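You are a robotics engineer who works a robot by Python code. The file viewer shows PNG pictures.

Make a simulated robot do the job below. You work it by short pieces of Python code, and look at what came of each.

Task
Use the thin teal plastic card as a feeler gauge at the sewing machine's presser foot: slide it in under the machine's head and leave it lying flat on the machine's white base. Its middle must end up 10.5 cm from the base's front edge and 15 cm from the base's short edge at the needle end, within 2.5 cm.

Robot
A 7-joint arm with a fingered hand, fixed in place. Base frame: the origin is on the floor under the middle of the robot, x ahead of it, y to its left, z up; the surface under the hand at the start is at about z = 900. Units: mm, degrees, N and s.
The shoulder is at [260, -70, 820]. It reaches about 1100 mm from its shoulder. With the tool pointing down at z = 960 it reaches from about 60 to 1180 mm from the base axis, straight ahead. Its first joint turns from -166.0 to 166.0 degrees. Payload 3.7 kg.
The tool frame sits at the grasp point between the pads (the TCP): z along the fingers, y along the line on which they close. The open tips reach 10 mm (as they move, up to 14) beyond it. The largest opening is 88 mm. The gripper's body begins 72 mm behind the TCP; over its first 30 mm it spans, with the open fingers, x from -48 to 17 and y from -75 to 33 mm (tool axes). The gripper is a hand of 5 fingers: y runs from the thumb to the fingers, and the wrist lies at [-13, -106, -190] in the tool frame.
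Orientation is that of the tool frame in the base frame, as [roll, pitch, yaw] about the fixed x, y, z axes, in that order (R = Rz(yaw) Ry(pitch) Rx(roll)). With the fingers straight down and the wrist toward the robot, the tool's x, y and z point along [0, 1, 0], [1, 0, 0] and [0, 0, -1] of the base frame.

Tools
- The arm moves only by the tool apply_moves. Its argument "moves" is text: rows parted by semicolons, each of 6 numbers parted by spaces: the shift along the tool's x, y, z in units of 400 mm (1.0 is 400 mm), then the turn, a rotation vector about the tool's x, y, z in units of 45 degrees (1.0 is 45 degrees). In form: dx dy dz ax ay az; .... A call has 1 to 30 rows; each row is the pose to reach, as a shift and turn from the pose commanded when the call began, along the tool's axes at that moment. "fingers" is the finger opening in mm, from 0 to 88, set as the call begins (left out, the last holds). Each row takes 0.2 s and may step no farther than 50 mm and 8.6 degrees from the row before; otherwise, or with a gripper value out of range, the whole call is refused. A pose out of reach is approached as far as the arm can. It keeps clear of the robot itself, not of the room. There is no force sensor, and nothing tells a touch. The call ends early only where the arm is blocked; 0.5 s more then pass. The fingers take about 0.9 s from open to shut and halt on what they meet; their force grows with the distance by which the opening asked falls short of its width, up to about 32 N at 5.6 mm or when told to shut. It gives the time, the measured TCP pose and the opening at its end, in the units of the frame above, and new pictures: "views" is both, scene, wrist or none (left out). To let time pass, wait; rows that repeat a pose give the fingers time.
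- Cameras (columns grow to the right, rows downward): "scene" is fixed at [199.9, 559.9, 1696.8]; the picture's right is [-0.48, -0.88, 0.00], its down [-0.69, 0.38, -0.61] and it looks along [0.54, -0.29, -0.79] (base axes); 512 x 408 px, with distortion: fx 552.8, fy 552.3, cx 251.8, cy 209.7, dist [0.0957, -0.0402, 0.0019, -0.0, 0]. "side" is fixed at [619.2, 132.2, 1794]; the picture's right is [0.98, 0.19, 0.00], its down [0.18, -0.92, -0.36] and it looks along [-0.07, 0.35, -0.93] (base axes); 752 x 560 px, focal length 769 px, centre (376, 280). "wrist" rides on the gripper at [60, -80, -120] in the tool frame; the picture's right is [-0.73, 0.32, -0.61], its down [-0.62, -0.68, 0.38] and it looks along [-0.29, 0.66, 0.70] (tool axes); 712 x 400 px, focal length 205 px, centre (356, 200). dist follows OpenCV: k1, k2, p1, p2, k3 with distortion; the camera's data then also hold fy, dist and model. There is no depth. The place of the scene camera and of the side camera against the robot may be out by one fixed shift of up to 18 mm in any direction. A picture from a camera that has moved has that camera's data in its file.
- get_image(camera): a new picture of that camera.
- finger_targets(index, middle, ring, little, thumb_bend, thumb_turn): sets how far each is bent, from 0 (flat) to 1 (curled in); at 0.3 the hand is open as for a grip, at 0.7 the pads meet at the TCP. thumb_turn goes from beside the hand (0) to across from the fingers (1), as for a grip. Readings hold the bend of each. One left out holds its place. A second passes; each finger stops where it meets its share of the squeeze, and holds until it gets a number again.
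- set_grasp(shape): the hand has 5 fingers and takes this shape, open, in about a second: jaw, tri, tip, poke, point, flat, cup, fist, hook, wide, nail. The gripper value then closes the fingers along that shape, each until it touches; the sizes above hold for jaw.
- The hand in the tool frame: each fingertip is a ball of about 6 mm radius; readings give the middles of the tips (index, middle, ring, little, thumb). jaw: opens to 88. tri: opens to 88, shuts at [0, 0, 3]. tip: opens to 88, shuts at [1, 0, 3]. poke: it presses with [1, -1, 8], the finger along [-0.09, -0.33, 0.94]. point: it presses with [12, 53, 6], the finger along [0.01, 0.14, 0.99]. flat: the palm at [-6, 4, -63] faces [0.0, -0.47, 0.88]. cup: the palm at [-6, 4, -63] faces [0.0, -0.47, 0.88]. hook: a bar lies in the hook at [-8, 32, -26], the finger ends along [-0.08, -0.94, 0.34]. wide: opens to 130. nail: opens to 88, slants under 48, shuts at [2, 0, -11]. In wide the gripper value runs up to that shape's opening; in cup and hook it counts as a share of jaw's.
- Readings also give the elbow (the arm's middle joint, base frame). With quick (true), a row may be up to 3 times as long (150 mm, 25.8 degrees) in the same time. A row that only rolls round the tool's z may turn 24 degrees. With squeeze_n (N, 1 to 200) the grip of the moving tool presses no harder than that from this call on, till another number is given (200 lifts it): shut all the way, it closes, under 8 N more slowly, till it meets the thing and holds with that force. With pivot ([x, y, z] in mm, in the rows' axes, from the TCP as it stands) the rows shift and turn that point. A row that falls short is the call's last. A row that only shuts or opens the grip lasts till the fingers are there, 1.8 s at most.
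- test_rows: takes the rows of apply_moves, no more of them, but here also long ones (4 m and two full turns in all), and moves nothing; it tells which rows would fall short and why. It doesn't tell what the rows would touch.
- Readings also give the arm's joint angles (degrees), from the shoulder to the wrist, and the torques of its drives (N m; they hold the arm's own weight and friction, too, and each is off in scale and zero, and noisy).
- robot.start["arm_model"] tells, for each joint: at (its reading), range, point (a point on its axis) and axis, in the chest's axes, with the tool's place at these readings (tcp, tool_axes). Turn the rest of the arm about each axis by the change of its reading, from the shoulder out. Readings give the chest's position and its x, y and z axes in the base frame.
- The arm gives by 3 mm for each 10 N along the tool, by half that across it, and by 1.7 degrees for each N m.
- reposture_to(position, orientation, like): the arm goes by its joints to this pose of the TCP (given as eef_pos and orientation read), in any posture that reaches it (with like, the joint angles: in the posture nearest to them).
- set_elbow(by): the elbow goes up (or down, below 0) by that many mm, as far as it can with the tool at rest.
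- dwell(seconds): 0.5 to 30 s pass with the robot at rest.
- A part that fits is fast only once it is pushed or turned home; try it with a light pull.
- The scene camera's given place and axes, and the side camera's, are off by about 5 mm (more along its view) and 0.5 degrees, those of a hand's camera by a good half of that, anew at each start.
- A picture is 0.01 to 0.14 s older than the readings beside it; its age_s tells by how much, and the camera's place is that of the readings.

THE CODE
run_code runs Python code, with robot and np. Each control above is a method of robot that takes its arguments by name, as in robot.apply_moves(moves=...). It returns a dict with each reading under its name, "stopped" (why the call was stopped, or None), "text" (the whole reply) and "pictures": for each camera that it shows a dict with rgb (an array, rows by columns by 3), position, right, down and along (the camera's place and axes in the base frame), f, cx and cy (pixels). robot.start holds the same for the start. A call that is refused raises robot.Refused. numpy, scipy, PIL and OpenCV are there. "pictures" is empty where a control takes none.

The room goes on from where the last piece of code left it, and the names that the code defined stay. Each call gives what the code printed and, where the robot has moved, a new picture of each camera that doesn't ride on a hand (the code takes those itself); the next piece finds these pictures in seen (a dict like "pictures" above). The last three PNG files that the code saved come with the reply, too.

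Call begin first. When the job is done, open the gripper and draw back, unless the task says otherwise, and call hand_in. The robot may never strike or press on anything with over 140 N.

Request:
begin()

```text
The code runs in /workdir/runs/start0.
t: 0.0
eef_pos: [513.1, 300.5, 1196.1]
orientation: [-179.9, -0.1, 90.0]
finger_gap: 87.7
shape: jaw
bend: [0.3, 0.3, 0.3, 0.3, 0.3, 0.97]
fingertips: [[4.4, 49.1, 1.7], [-8.7, 50.2, 3.2], [-23.2, 50.4, -0.6], [-35.6, 47.9, -15.7], [0.4, -50.2, 0.7]]
joint angles: [-51.5, -7.5, 13.9, 89.3, -31.7, 82.2, 65.4]
joint torques: [0.28, -10.98, 0.55, -8.33, -0.49, -0.35, 0.01]
elbow: [239.6, -77.2, 1288.7]
chest position: [260.7, 0.8, 818.9]
chest axes: [[1.0, 0.0004, -0.0008], [-0.0004, 1.0, -0.0001], [0.0008, 0.0001, 1.0]]
at 0 s; pictures: scene, side
```

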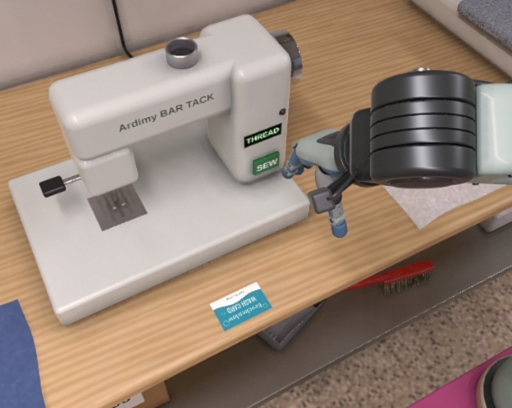

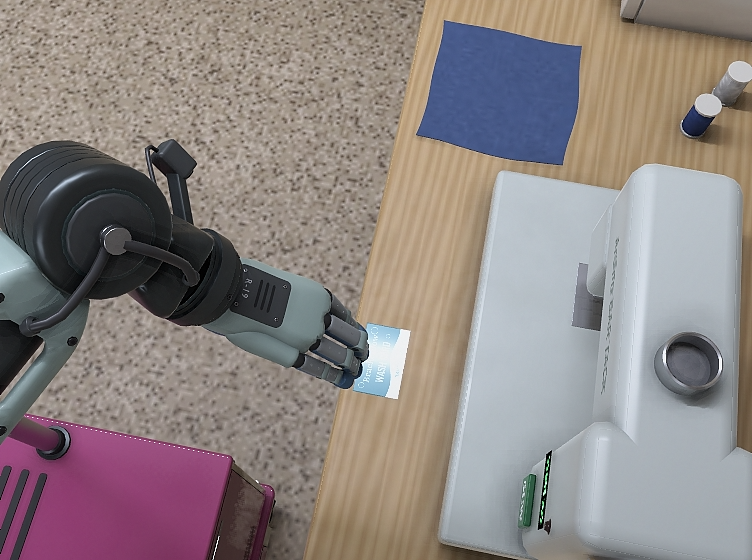

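```python
from PIL import Image
import cv2
print(robot.start.keys())
print(robot.start['arm_model'])
print(robot.start['text'])
for k,v in robot.start['pictures'].items():
    print(k,{a:(b if a!='rgb' else b.shape) for a,b in v.items()})
r=robot.get_image(camera='wrist')
print(r['text'])
W=r['pictures']['wrist']
print({a:(b if a!='rgb' else b.shape) for a,b in W.items()})
def save(p,name,s=2,box=None):
    im=Image.fromarray(p['rgb'] if isinstance(p,dict) else p)
    if box: im=im.crop(box)
    im=im.resize((int(im.width*s),int(im.height*s)),Image.LANCZOS); im.save(name)
save(W,'w.png',2)
save(robot.start['pictures']['scene'],'sc.png',3)
save(robot.start['pictures']['side'],'sd.png',2)
```

```text
dict_keys(['stopped', 'text', 't', 'eef_pos', 'orientation', 'finger_gap', 'shape', 'bend', 'fingertips', 'joint angles', 'joint torques', 'elbow', 'chest position', 'chest axes', 'pictures', 'arm_model'])
{'at': [-51.47, -7.51, 13.85, 89.28, -31.73, 82.15, 65.39], 'range': [[-164.0, 164.0], [-84.0, 118.0], [-147.0, 147.0], [2.0, 147.0], [-164.0, 164.0], [-115.0, 115.0], [-172.0, 172.0]], 'point': [[-0.5, -70.0, -159.5], [-0.6, -70.1, 0.5], [-12.1, -84.4, 139.2], [-21.7, -80.0, 468.2], [29.1, 34.5, 528.1], [144.7, 287.8, 567.4], [186.9, 287.8, 511.5]], 'axis': [[0.0008, 0.0001, -1.0], [-0.7823, 0.623, -0.0006], [-0.0822, -0.1023, 0.9914], [-0.9074, 0.4191, -0.032], [0.4112, 0.9008, 0.1396], [-0.7258, 0.4162, -0.5477], [0.6024, 0.0003, -0.7982]], 'slides': [False, False, False, False, False, False, False], 'tcp': [250.8, 300.5, 377.7], 'tool_axes': [[-0.0004, 1.0, 0.0], [1.0, 0.0004, 0.0008], [0.0008, 0.0, -1.0]]}
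t: 0.0
eef_pos: [513.1, 300.5, 1196.1]
orientation: [-179.9, -0.1, 90.0]
finger_gap: 87.7
shape: jaw
bend: [0.3, 0.3, 0.3, 0.3, 0.3, 0.97]
fingertips: [[4.4, 49.1, 1.7], [-8.7, 50.2, 3.2], [-23.2, 50.4, -0.6], [-35.6, 47.9, -15.7], [0.4, -50.2, 0.7]]
joint angles: [-51.5, -7.5, 13.9, 89.3, -31.7, 82.2, 65.4]
joint torques: [0.28, -10.98, 0.55, -8.33, -0.49, -0.35, 0.01]
elbow: [239.6, -77.2, 1288.7]
chest position: [260.7, 0.8, 818.9]
chest axes: [[1.0, 0.0004, -0.0008], [-0.0004, 1.0, -0.0001], [0.0008, 0.0001, 1.0]]
scene {'position': array([ 199.9,  559.9, 1696.8]), 'right': array([-0.4776, -0.8786,  0.    ]), 'down': array([-0.694 ,  0.3773, -0.6132]), 'along': array([ 0.5387, -0.2929, -0.7899]), 'f': 552.8, 'cx': 251.8, 'cy': 209.7, 'fy': 552.3, 'dist': array([ 0.0957, -0.0402,  0.0019, -0.    ,  0.    ]), 'model': 'radial', 'age_s': 0.119, 'rgb': (408, 512, 3)}
wrist {'position': array([ 432.5,  359.6, 1316.7]), 'right': array([ 0.3232, -0.7248,  0.6084]), 'down': array([-0.6817, -0.6243, -0.3815]), 'along': array([ 0.6564, -0.2915, -0.6959]), 'f': 205.0, 'cx': 356.0, 'cy': 200.0, 'age_s': 0.033, 'rgb': (400, 712, 3)}
side {'position': array([ 619.2,  132.2, 1794. ]), 'right': array([0.981, 0.194, 0.   ]), 'down': array([ 0.181 , -0.9153, -0.3599]), 'along': array([-0.0698,  0.353 , -0.933 ]), 'f': 769.3, 'cx': 376.0, 'cy': 280.0, 'age_s': 0.101, 'rgb': (560, 752, 3)}
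taken
{'position': array([ 432.5,  359.6, 1316.7]), 'right': array([ 0.3232, -0.7248,  0.6084]), 'down': array([-0.6817, -0.6243, -0.3815]), 'along': array([ 0.6564, -0.2915, -0.6959]), 'f': 205.0, 'cx': 356.0, 'cy': 200.0, 'age_s': 0.033, 'rgb': (400, 712, 3)}
at 0 s; pictures: w.png, sc.png, sd.png
```

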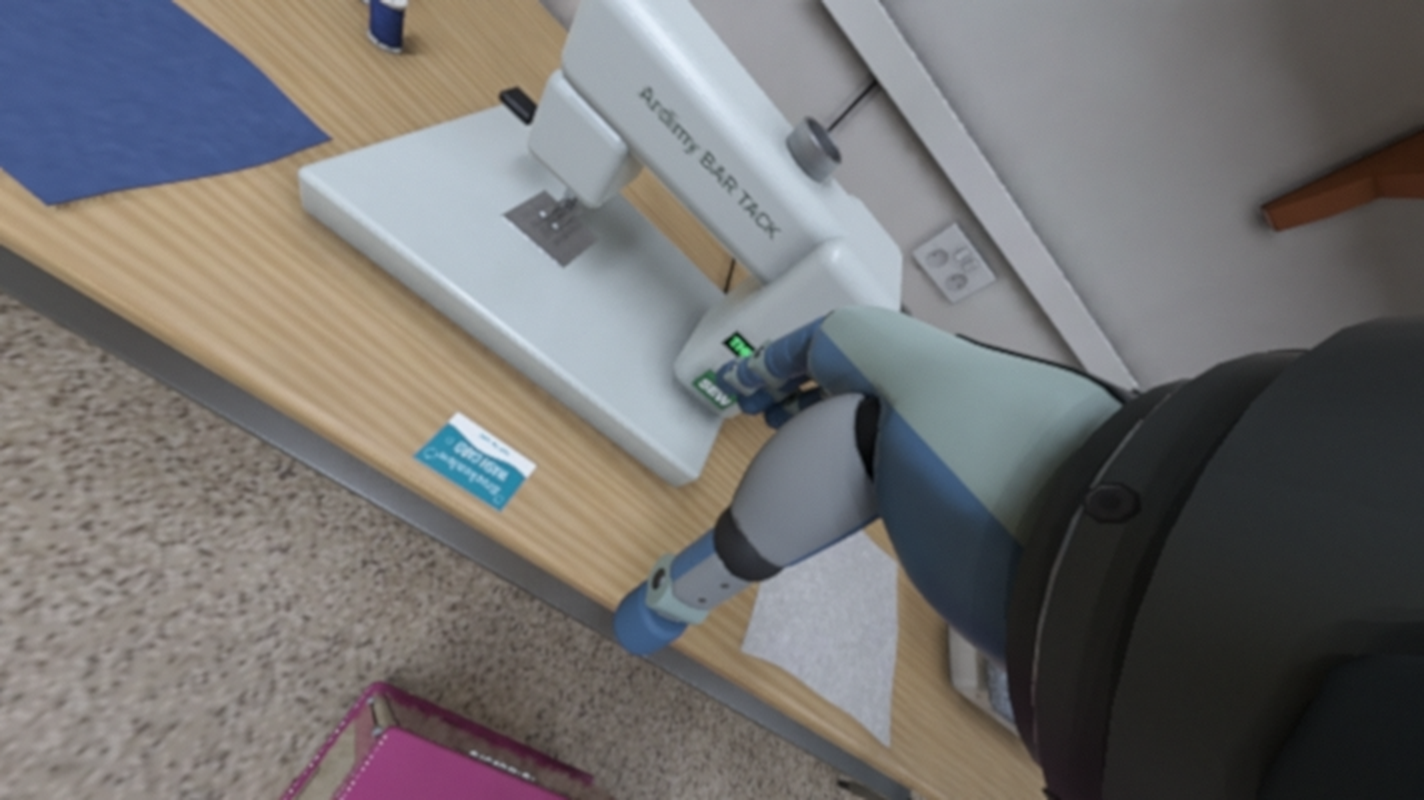

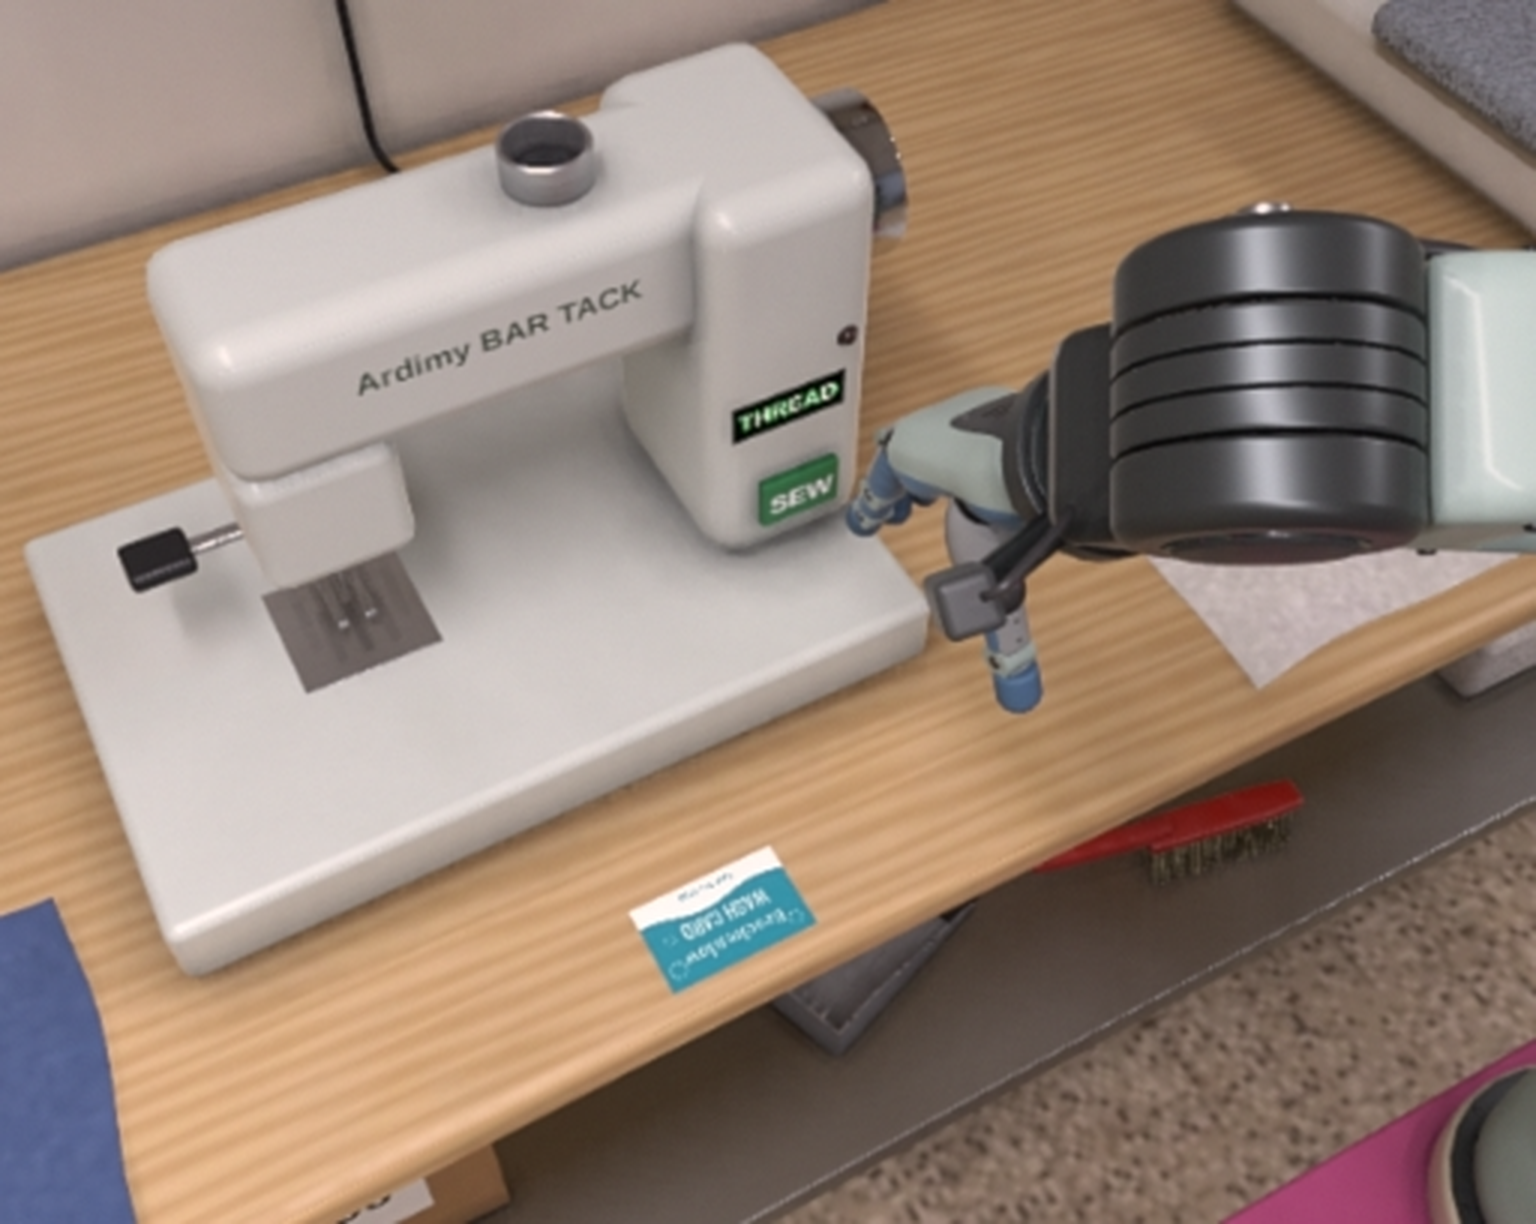

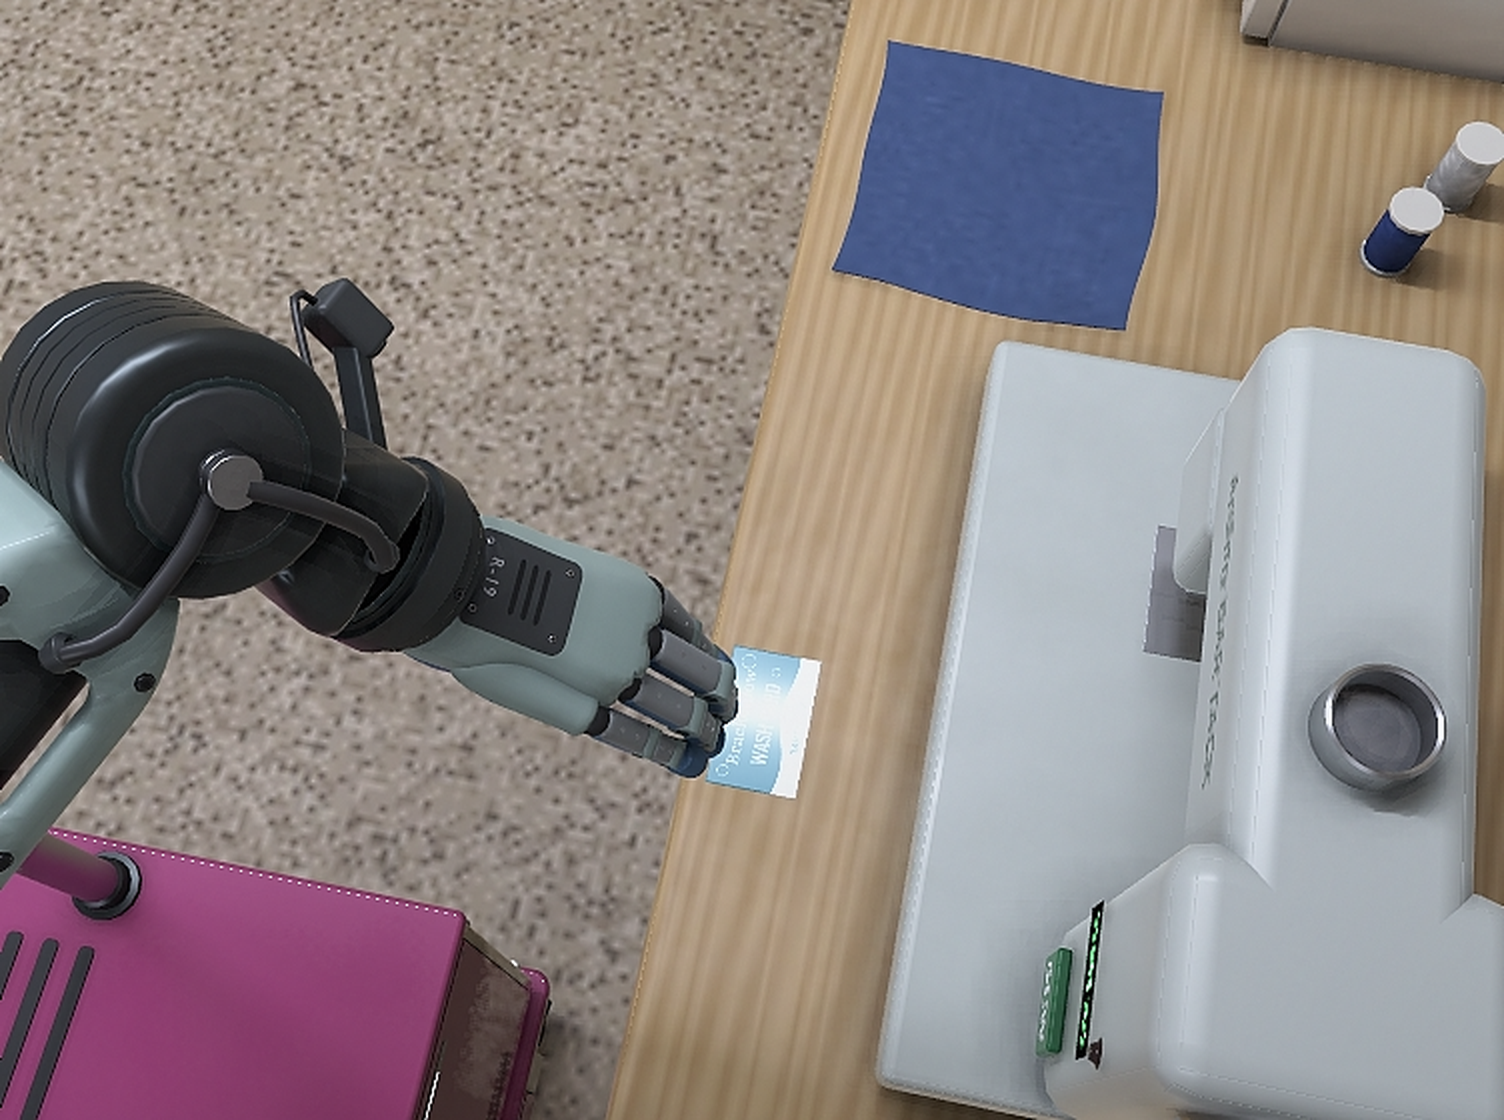

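```python
from scipy.spatial.transform import Rotation as Rot
np.set_printoptions(precision=1,suppress=True)
def ray(p,u,v):
    if 'dist' in p:
        K=np.array([[p['f'],0,p['cx']],[0,p.get('fy',p['f']),p['cy']],[0,0,1]])
        x,y=cv2.undistortPoints(np.array([[[u,v]]],float),K,np.array(p['dist'],float))[0,0]
    else:
        x=(u-p['cx'])/p['f'];y=(v-p['cy'])/p['f']
    d=p['right']*x+p['down']*y+p['along']
    return np.array(p['position'],float),d/np.linalg.norm(d)
def onz(p,u,v,z):
    o,d=ray(p,u,v); return o+d*(z-o[2])/d[2]
def tri(obs):
    A=np.zeros((3,3));b=np.zeros(3)
    for p,u,v in obs:
        o,d=ray(p,u,v);M=np.eye(3)-np.outer(d,d);A+=M;b+=M@o
    X=np.linalg.solve(A,b)
    res=[np.linalg.norm(np.cross(X-ray(p,u,v)[0],ray(p,u,v)[1])) for p,u,v in obs]
    return X,np.array(res)
def proj(p,X):
    d=np.array(X,float)-p['position'];x=d@p['right']/(d@p['along']);y=d@p['down']/(d@p['along'])
    if 'dist' in p:
        k1,k2,p1,p2,k3=p['dist'];r2=x*x+y*y;s=1+k1*r2+k2*r2*r2+k3*r2**3
        x,y=x*s+2*p1*x*y+p2*(r2+2*x*x),y*s+p1*(r2+2*y*y)+2*p2*x*y
    return np.array([p['cx']+p['f']*x,p['cy']+p.get('fy',p['f'])*y])
S0=robot.start['pictures']['scene'];D0=robot.start['pictures']['side'];W0=W
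pts={'card far left':[(628,912),(821,661),(457,412)],
'card far right':[(771,847),(796,798),(536,466)],
'card near right':[(817,923),(706,781),(500,511)],
'card near left':[(674,994),(735,647),(414,456)],
'plate near left':[(307,692),(1158,526),(503,214)],
'plate near right':[(442,639),(1144,651),(563,267)],
'base FL top':[(175,940),(1000,343),(300,172)],
'base FR top':[(925,608),(880,1080),(697,474)],
'cloth':[(52,899),(1125,329),(332,139)]}
for k,(a,b,c) in pts.items():
    o=[(S0,a[0]/3-.5,a[1]/3-.5),(D0,b[0]/2-.5,b[1]/2-.5),(W0,c[0]/2-.5,c[1]/2-.5)]
    print(k,*tri(o),'| sc+sd',*tri(o[:2]),'| on900',*[onz(*q,900)[:2] for q in o])
```

```text
card far left [605.1 415.6 898.1] [4.  0.5 4.1] | sc+sd [606.6 415.4 901.4] [1.6 1.6] | on900 [608.6 416.3] [605.5 414.6] [599.9 415. ]
card far right [605.1 328.8 897. ] [3.  1.2 4.1] | sc+sd [606.5 329.3 899.8] [0.6 0.6] | on900 [606.8 329.8] [606.1 328.9] [599.7 327.9]
card near right [551.4 329.3 898.4] [3.7 0.7 4.1] | sc+sd [553.2 329.6 900.3] [1.6 1.6] | on900 [554.5 330.6] [552.1 328.5] [546.8 328.8]
card near left [552.  414.4 897.5] [3.5 0.5 3.6] | sc+sd [553.5 414.6 899.5] [1.7 1.7] | on900 [554.6 415.9] [552.5 413.2] [547.7 413.3]
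plate near left [788.1 520.7 949.1] [2.  0.6 1.5] | sc+sd [787.9 520.3 951.4] [1.1 1.1] | on900 [829.5 518.3] [797.4 542.9] [833.3 541.8]
plate near right [788.4 442.1 947.6] [2.  0.7 1.5] | sc+sd [788.1 441.7 949.9] [1.1 1.1] | on900 [828.6 434.5] [797.3 459. ] [832.  452.9]
base FL top [678.2 627.6 943.7] [2.3 0.8 3. ] | sc+sd [679.  626.5 946. ] [0.3 0.3] | on900 [708.7 630.8] [682.1 653. ] [703.1 659. ]
base FR top [679.8 183.2 943.1] [4.  3.3 1.1] | sc+sd [680.1 183.5 941.7] [3.6 3.6] | on900 [709.5 165.3] [680.4 183.3] [708.9 161.5]
cloth [761.5 680.7 898.6] [2.7 0.5 3.1] | sc+sd [762.  679.2 901.6] [0.8 0.8] | on900 [763.8 680.1] [761.7 679.5] [756.7 679.4]
at 0 s; pictures: none, as the robot has not moved
```

```python
from scipy.spatial.transform import Slerp
def Rof(r): return Rot.from_euler('xyz',r['orientation'],degrees=True).as_matrix()
R0=np.array([[0,1,0],[1,0,0],[0,0,-1.]]).T
def Rb(ax,deg): return Rot.from_rotvec(np.radians(deg)*np.array(ax,float)).as_matrix()
X_,Y_,Z_=np.eye(3)
cmd={'p':np.array(robot.start['eef_pos'],float),'R':Rof(robot.start)}
last=robot.start
def rows_for(way,step=30,ang=6,hold=0):
    p0,Rc=cmd['p'],cmd['R'];rows=[];pa,Ra=p0,Rc
    for pb,Rb_ in way:
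        pb=np.array(pb,float)
        rv=Rot.from_matrix(Ra.T@Rb_).as_rotvec()
        n=max(1,int(np.ceil(np.linalg.norm(pb-pa)/step)),int(np.ceil(np.degrees(np.linalg.norm(rv))/ang)))
        for i in range(1,n+1):
            rows.append((pa+(pb-pa)*i/n,Ra@Rot.from_rotvec(rv*i/n).as_matrix()))
        pa,Ra=pb,Rb_
    rows+= [rows[-1]]*hold
    return rows
def enc(rows):
    out=[]
    for p,R in rows:
        d=cmd['R'].T@(p-cmd['p'])/400;a=np.degrees(Rot.from_matrix(cmd['R'].T@R).as_rotvec())/45
        out.append(' '.join('%.5f'%x for x in list(d)+list(a)))
    return ';'.join(out)
def show(r):
    print('t',r['t'],'pos',r['eef_pos'],'ori',r['orientation'],'gap',r['finger_gap'],'stopped',r['stopped'],'err',np.array(r['eef_pos'])-cmd['p'],'angerr',np.degrees(Rot.from_matrix(Rof(r)@cmd['R'].T).as_rotvec()))
    print('   q',r['joint angles'],'tq',r['joint torques'])
def path(way,step=30,ang=6,hold=0,quiet=False,**kw):
    global last
    rows=rows_for(way,step,ang,hold)
    while rows:
        ch,rows=rows[:30],rows[30:]
        k=dict(kw)
        if rows: k.pop('views',None)
        r=robot.apply_moves(moves=enc(ch),**k);last=r
        if r['stopped']:
            print('STOPPED',r['text']);cmd['p']=np.array(r['eef_pos'],float);cmd['R']=Rof(r);break
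        cmd['p'],cmd['R']=ch[-1]
    if not quiet: show(r)
    return r
def go(p,R=None,**kw): return path([(p,cmd['R'] if R is None else R)],**kw)
def test(way,step=100,ang=25):
    r=robot.test_rows(moves=enc(rows_for(way,step,ang)));print(r['text'])
def pic(c='wrist'): return robot.get_image(camera=c)['pictures'][c]
def tips(r=None):
    r=r or last
    return np.array(r['eef_pos'])+np.array(r['fingertips'])@Rof(r).T
R45=Rb(Y_,-45)@R0
print(R45)
test([((600,430,1100),R45),((670,430,1030),R45)])
r=path([((600,430,1100),R45),((670,430,1030),R45)])
W1=pic();save(W1,'w.png',2)
```

```text
[[ 0.   0.7  0.7]
 [ 1.   0.   0. ]
 [ 0.   0.7 -0.7]]
every row is in reach
fingertips at the last pose, as now bent (base frame): [[705.0, 435.0, 1064.0], [706.0, 421.0, 1064.0], [704.0, 407.0, 1066.0], [691.0, 394.0, 1076.0], [634.0, 430.0, 995.0]]
t 3.5 pos [669.9, 429.0, 1032.1] ori [134.9, -0.2, 90.1] gap 87.9 stopped None err [-0.1 -1.   2.1] angerr [ 0.2 -0.1  0.1]
   q [-51.4, 13.9, 19.1, 107.2, -97.1, 71.0, 119.4] tq [-0.37, -24.84, 1.46, -7.96, -0.67, 0.65, 0.07]
at 4 s; pictures: scene, side, w.png
```

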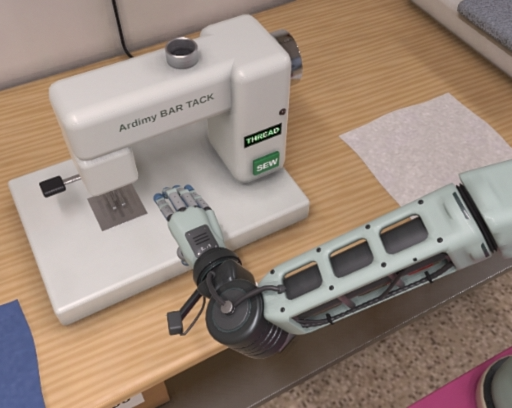

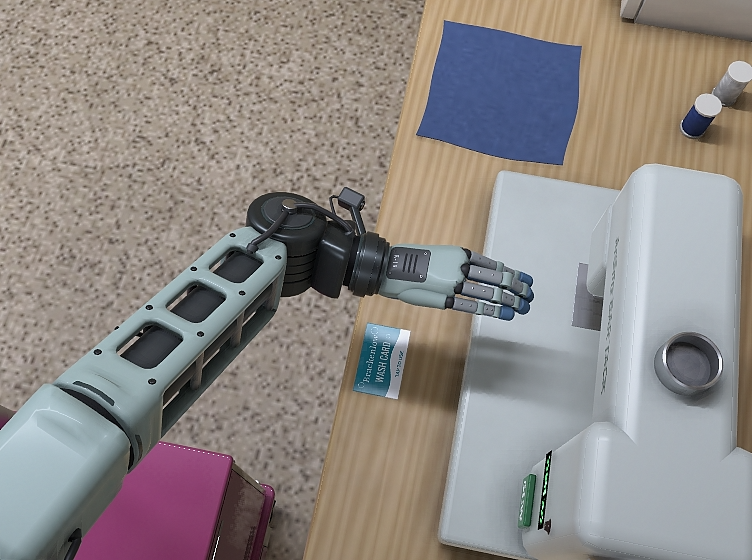

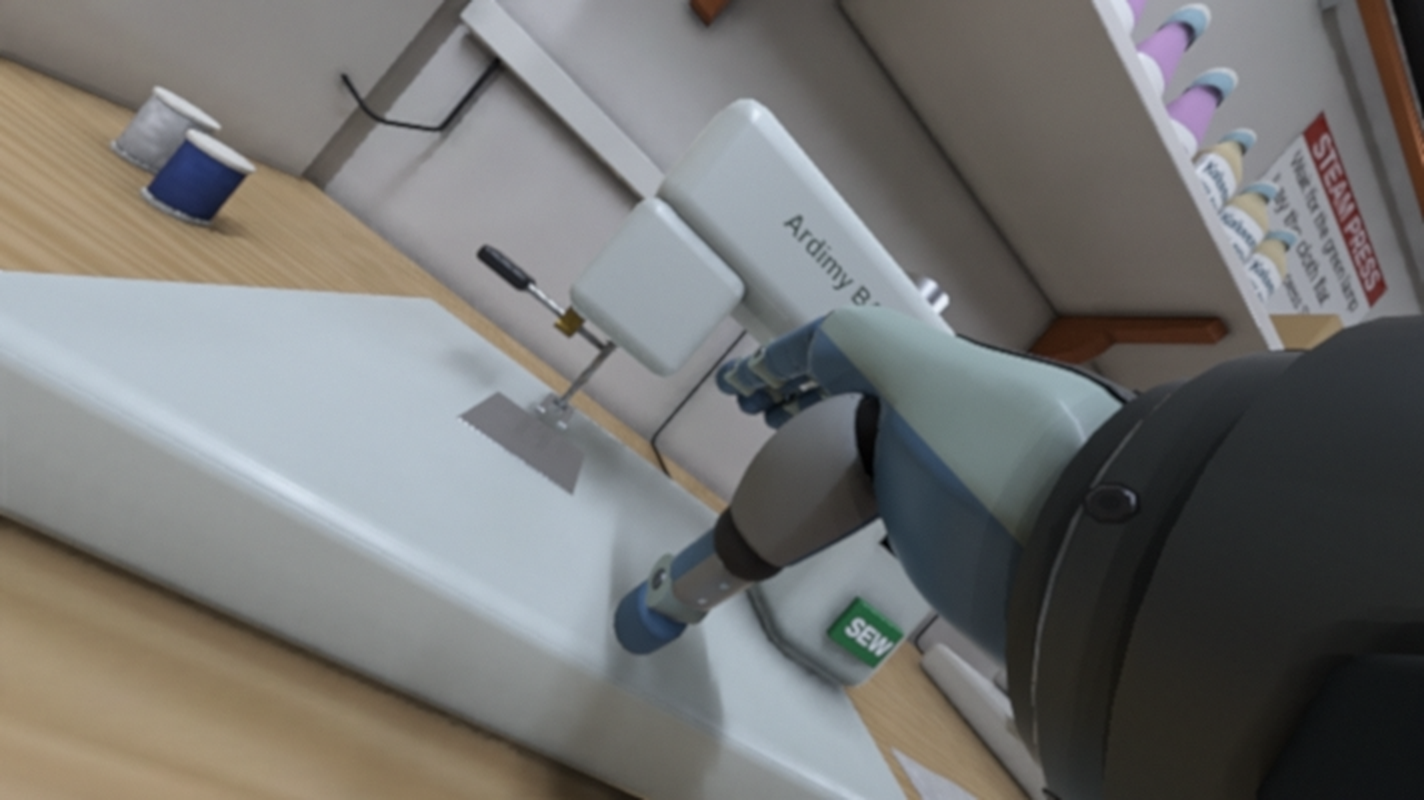

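```python
S1=seen['scene'];D1=seen['side']
save(W1,'a.png',8,(215,90,385,255))
save(S1,'b.png',8,(30,130,190,250))
save(W0,'c.png',8,(235,25,335,145))
```

```text
at 4 s; pictures: a.png, b.png, c.png
```

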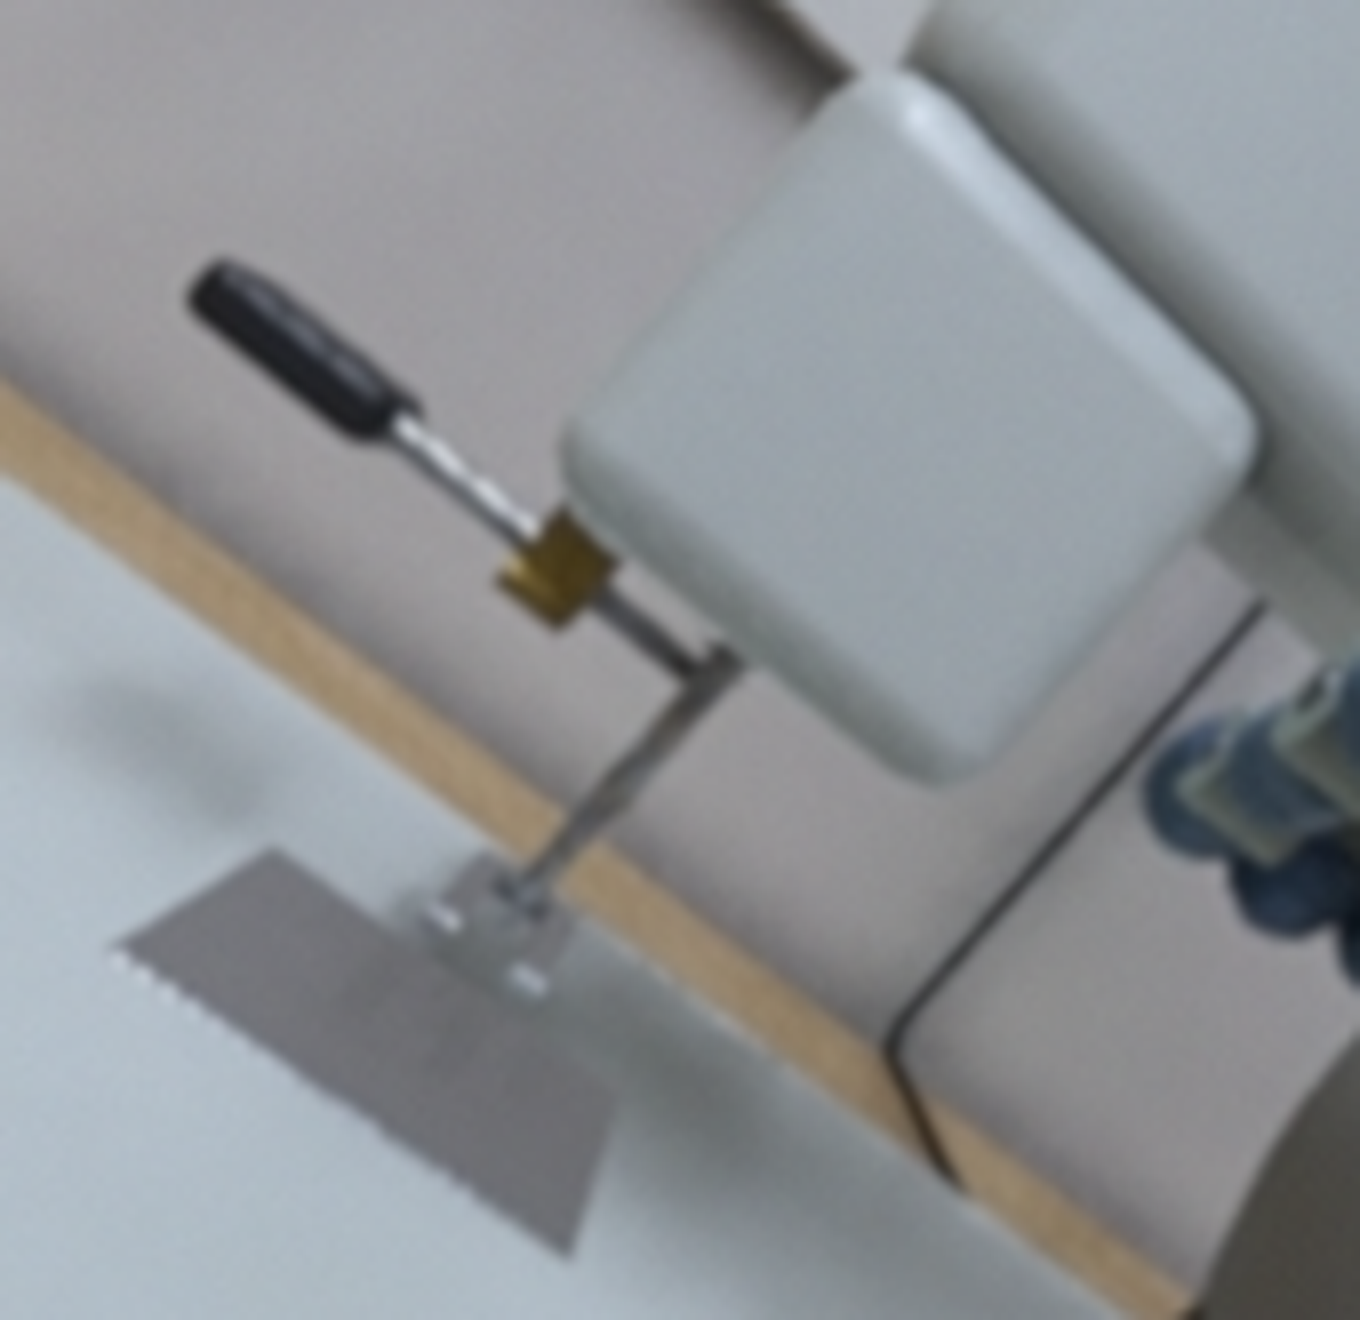

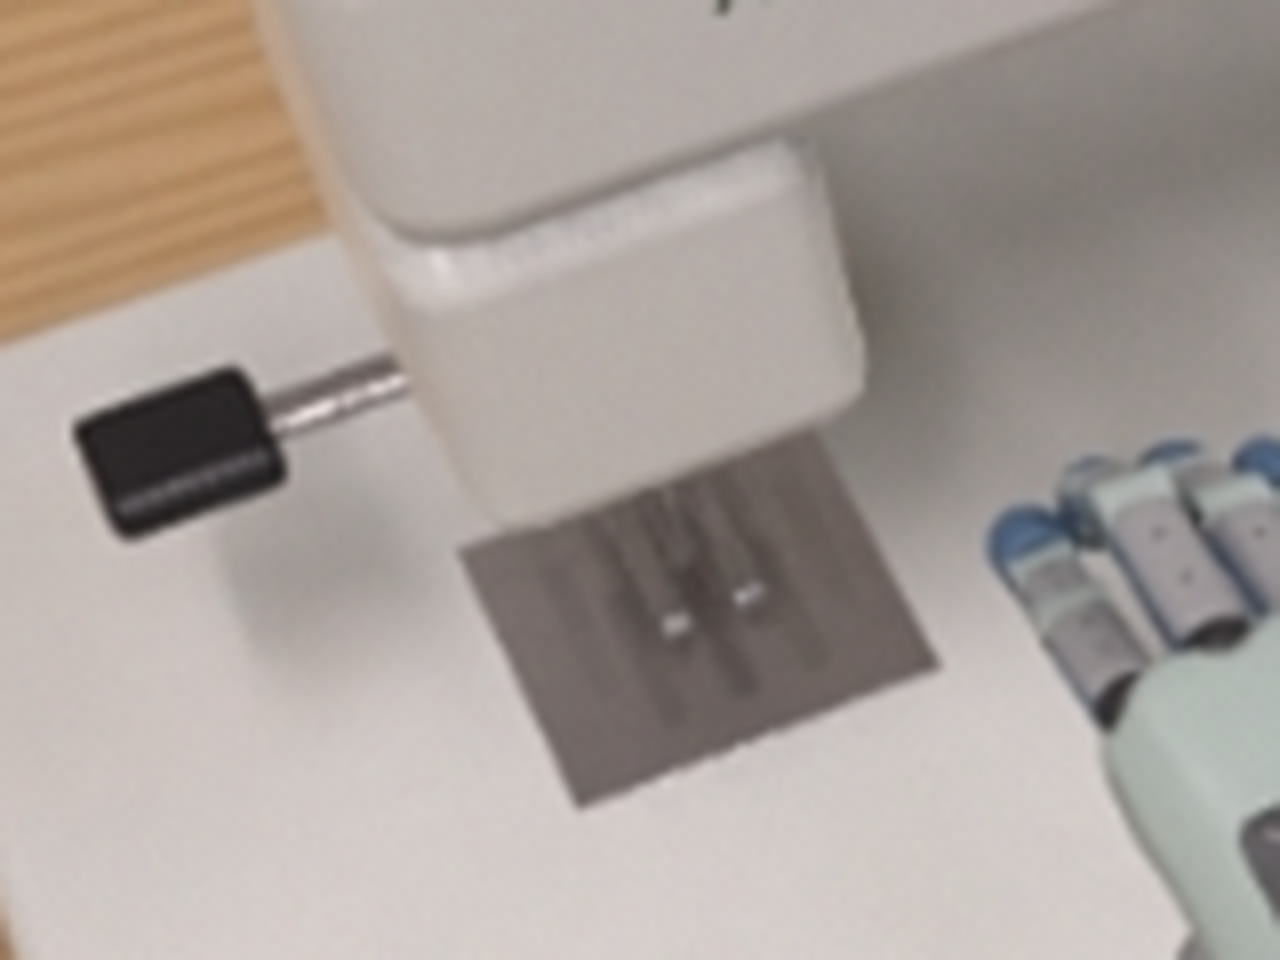

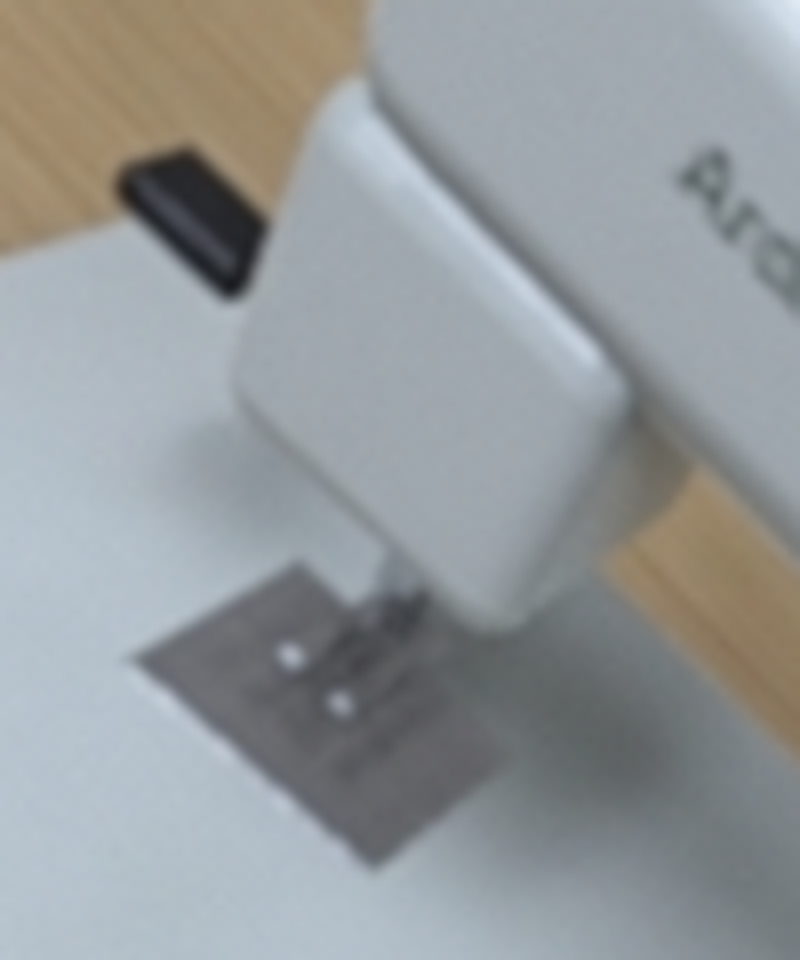

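```python
def A(u,v): return (W1,215+u/8-.5,90+v/8-.5)
def B(u,v): return (S1,30+u/8-.5,130+v/8-.5)
def C(u,v): return (W0,235+u/8-.5,25+v/8-.5)
for k,o in {'toeL':[A(443,915),B(676,624),C(290,655)],'toeR':[A(528,978),B(747,594),C(340,702)],
 'plate NL':[A(110,948),B(579,810),C(130,658)],'plate NR':[A(570,1262),B(942,666),C(374,872)],'plate FL':[A(270,845),B(458,549),C(300,560)],
 'head BL':[A(570,440),B(500,520),C(240,390)],'head BR':[A(950,770),B(855,395),C(495,625)],'head TR':[A(1245,430),B(800,155),C(620,395)]}.items():
    print(k,*tri(o), 'wrists only',*tri([o[0],o[2]]))
# table edge
for u,v in [(853,0),(757,440),(680,785),(608,1118)]:
    print('edge side',onz(D1,u/2-.5,v/2-.5,900),onz(D1,u/2-.5,v/2-.5,892))
save(D1,'a.png',6,(310,290,470,430))
save(S1,'b.png',8,(170,260,330,380))
save(W0,'c.png',8,(170,180,310,310))
```

```text
toeL [801.6 489.4 976.2] [0.9 1.7 2. ] wrists only [796.8 488.6 978. ] [0. 0.]
toeR [802.2 473.3 975.7] [1.3 2.2 2.4] wrists only [796.3 472.3 977.9] [0.1 0.1]
plate NL [789.5 521.3 946.8] [0.2 1.5 1.6] wrists only [785.7 520.6 948.6] [0.2 0.2]
plate NR [788.1 440.7 947.3] [1.8 2.1 1.7] wrists only [783.4 440.2 949.4] [0.6 0.6]
plate FL [867.4 521.3 947.3] [0.5 1.9 2.2] wrists only [862.  520.5 949.3] [0.5 0.5]
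head BL [ 781.   516.4 1047.3] [1.6 2.  3.3] wrists only [ 776.   515.1 1048.1] [1.8 1.8]
head BR [ 780.9  445.6 1046.7] [1.  1.7 2. ] wrists only [ 778.6  444.9 1047.3] [1.1 1.1]
head TR [ 777.9  445.7 1115.3] [0.9 1.3 1.8] wrists only [ 775.9  445.2 1115.3] [1.1 1.1]
edge side [538.9 912.  900. ] [538.2 919.  892. ]
edge side [538.7 552.7 900. ] [538.  556.4 892. ]
edge side [537.6 323.2 900. ] [536.8 324.9 892. ]
edge side [537.9 135.  900. ] [537.1 135.1 892. ]
at 4 s; pictures: a.png, b.png, c.png
```

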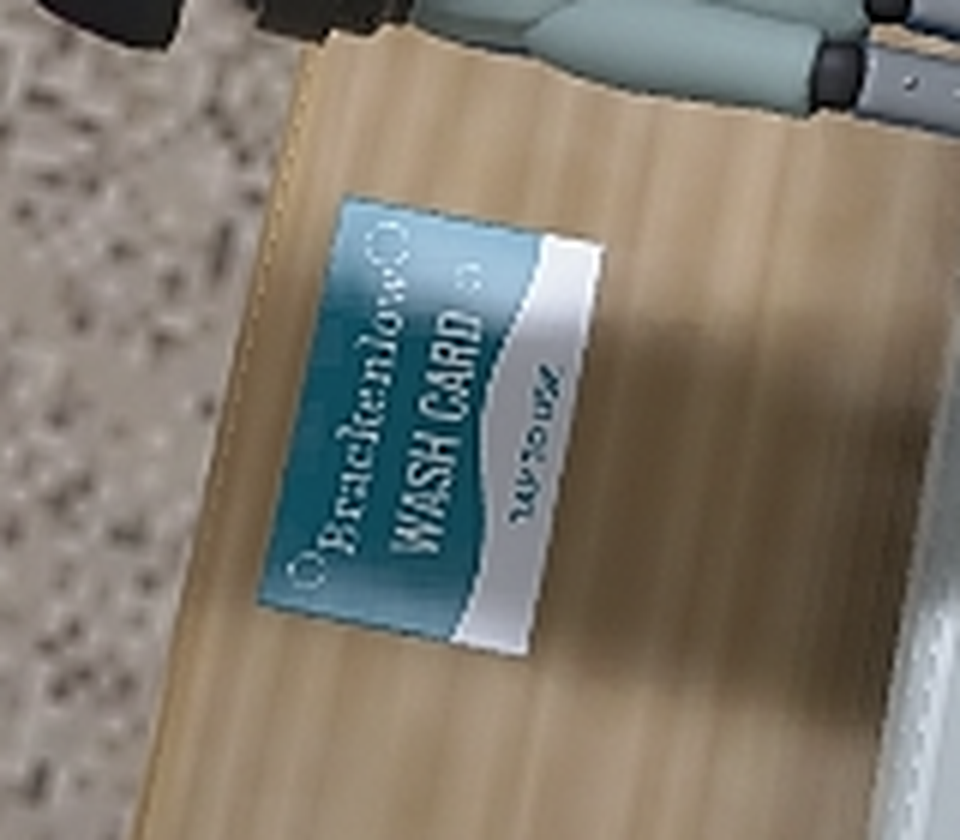

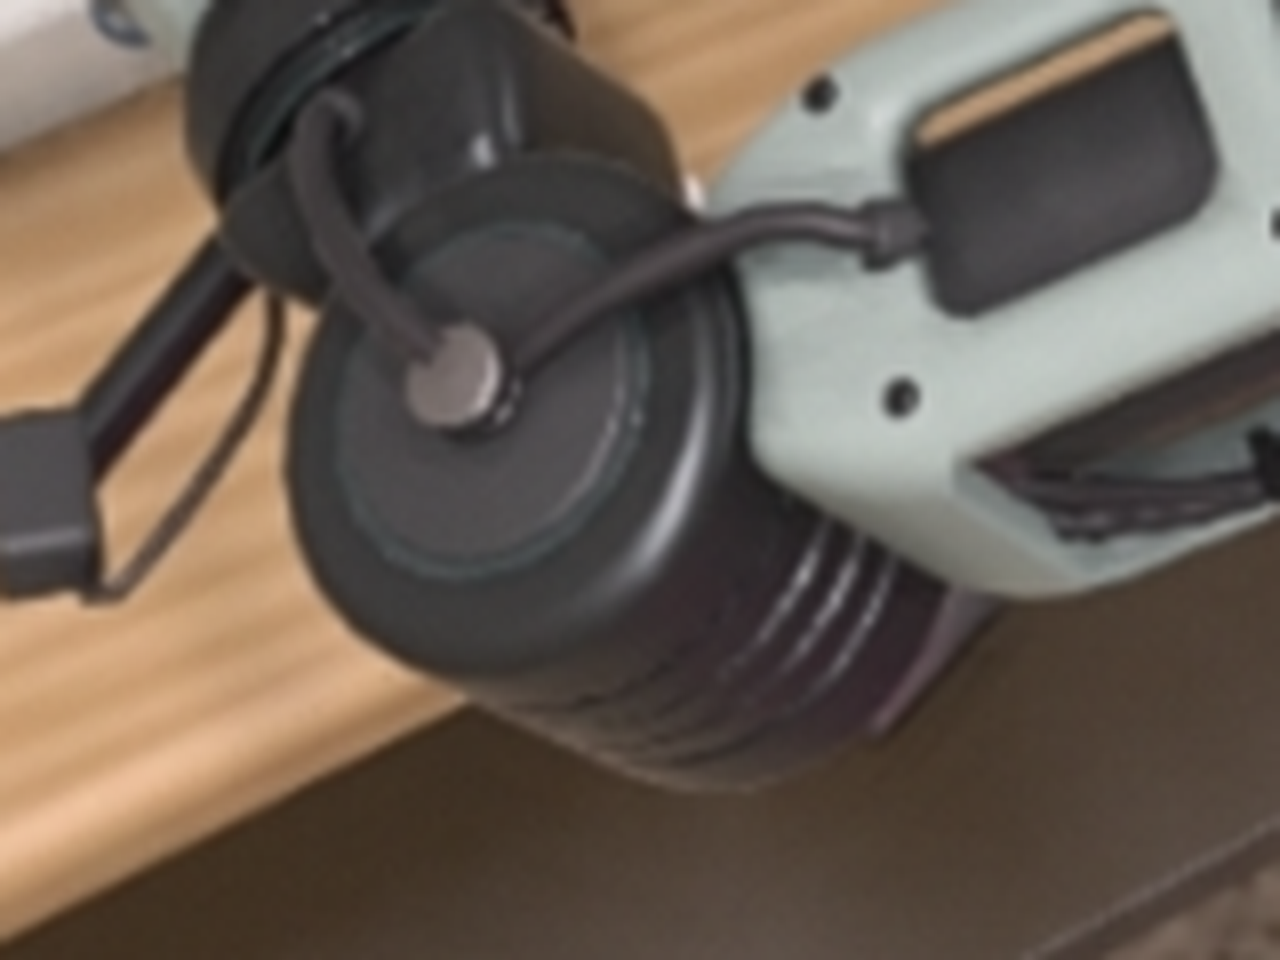

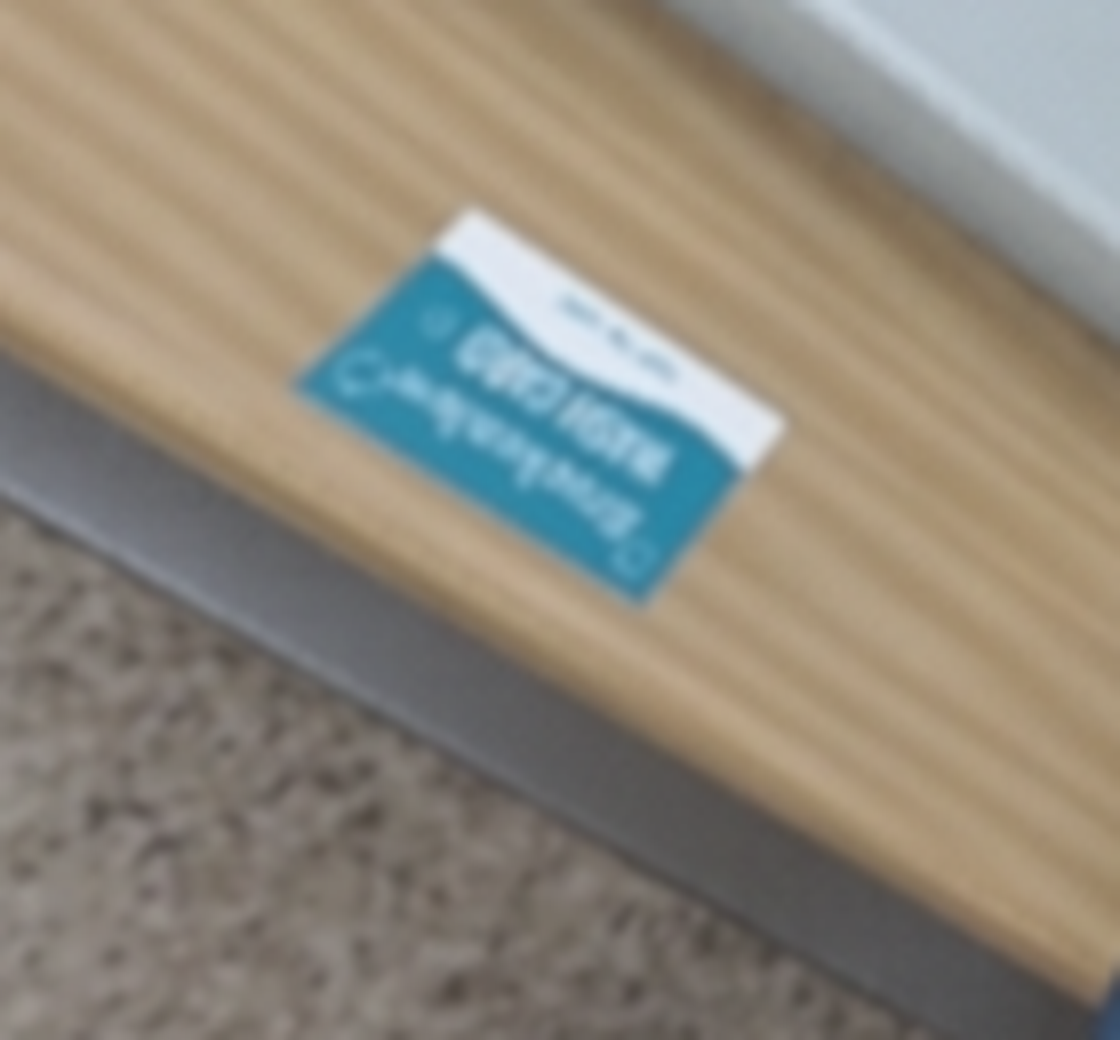

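```python
R90=Rb(Z_,90)@R0
way=[((600,400,1080),R45),((577,372,1030),R0),((577,372,1000),R90)]
test(way)
r=path(way)
r=robot.set_grasp(shape='tip');last=r;print(r['fingertips'],r['bend'])
r=go((577,372,950),fingers=54,hold=3);print(r['fingertips'],r['bend']);print(tips())
W2=pic();save(W2,'w.png',2)
```

```text
every row is in reach
fingertips at the last pose, as now bent (base frame): [[571.0, 421.0, 999.0], [585.0, 422.0, 998.0], [599.0, 422.0, 1001.0], [612.0, 420.0, 1017.0], [576.0, 322.0, 1000.0]]
t 10.1 pos [576.9, 372.0, 1000.7] ori [180.0, 0.0, -180.0] gap 87.9 stopped None err [-0.1  0.   0.7] angerr [ 0. -0.  0.]
   q [-37.0, 2.8, 9.0, 105.9, 33.5, 48.2, -61.8] tq [0.36, -19.21, 0.74, -8.51, 0.51, -0.36, 0.01]
[[0.0, 49.2, 1.2], [-6.5, -4.0, -35.1], [-20.4, -7.4, -41.4], [-30.5, -6.8, -45.8], [0.4, -50.2, 0.7]] [0.31, 0.9, 0.92, 0.92, 0.33, 0.97]
t 12.5 pos [576.4, 370.1, 947.9] ori [180.0, 0.0, 179.9] gap 56.3 stopped None err [-0.6 -1.9 -2.1] angerr [ 0.  -0.  -0.1]
   q [-36.6, 4.5, 9.6, 111.4, 37.2, 42.2, -67.3] tq [0.39, -20.09, 0.71, -8.29, 0.32, -0.22, 0.08]
[[1.1, 33.2, 4.6], [-7.7, -3.4, -40.3], [-20.9, -6.6, -46.3], [-31.2, -6.2, -52.0], [0.4, -33.0, 3.0]] [0.45, 0.93, 0.95, 0.96, 0.44, 1.0]
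[[575.4 403.3 943.3]
 [584.1 366.7 988.2]
 [597.3 363.5 994.2]
 [607.6 363.8 999.9]
 [575.9 337.1 944.9]]
at 12 s; pictures: scene, side, w.png
```

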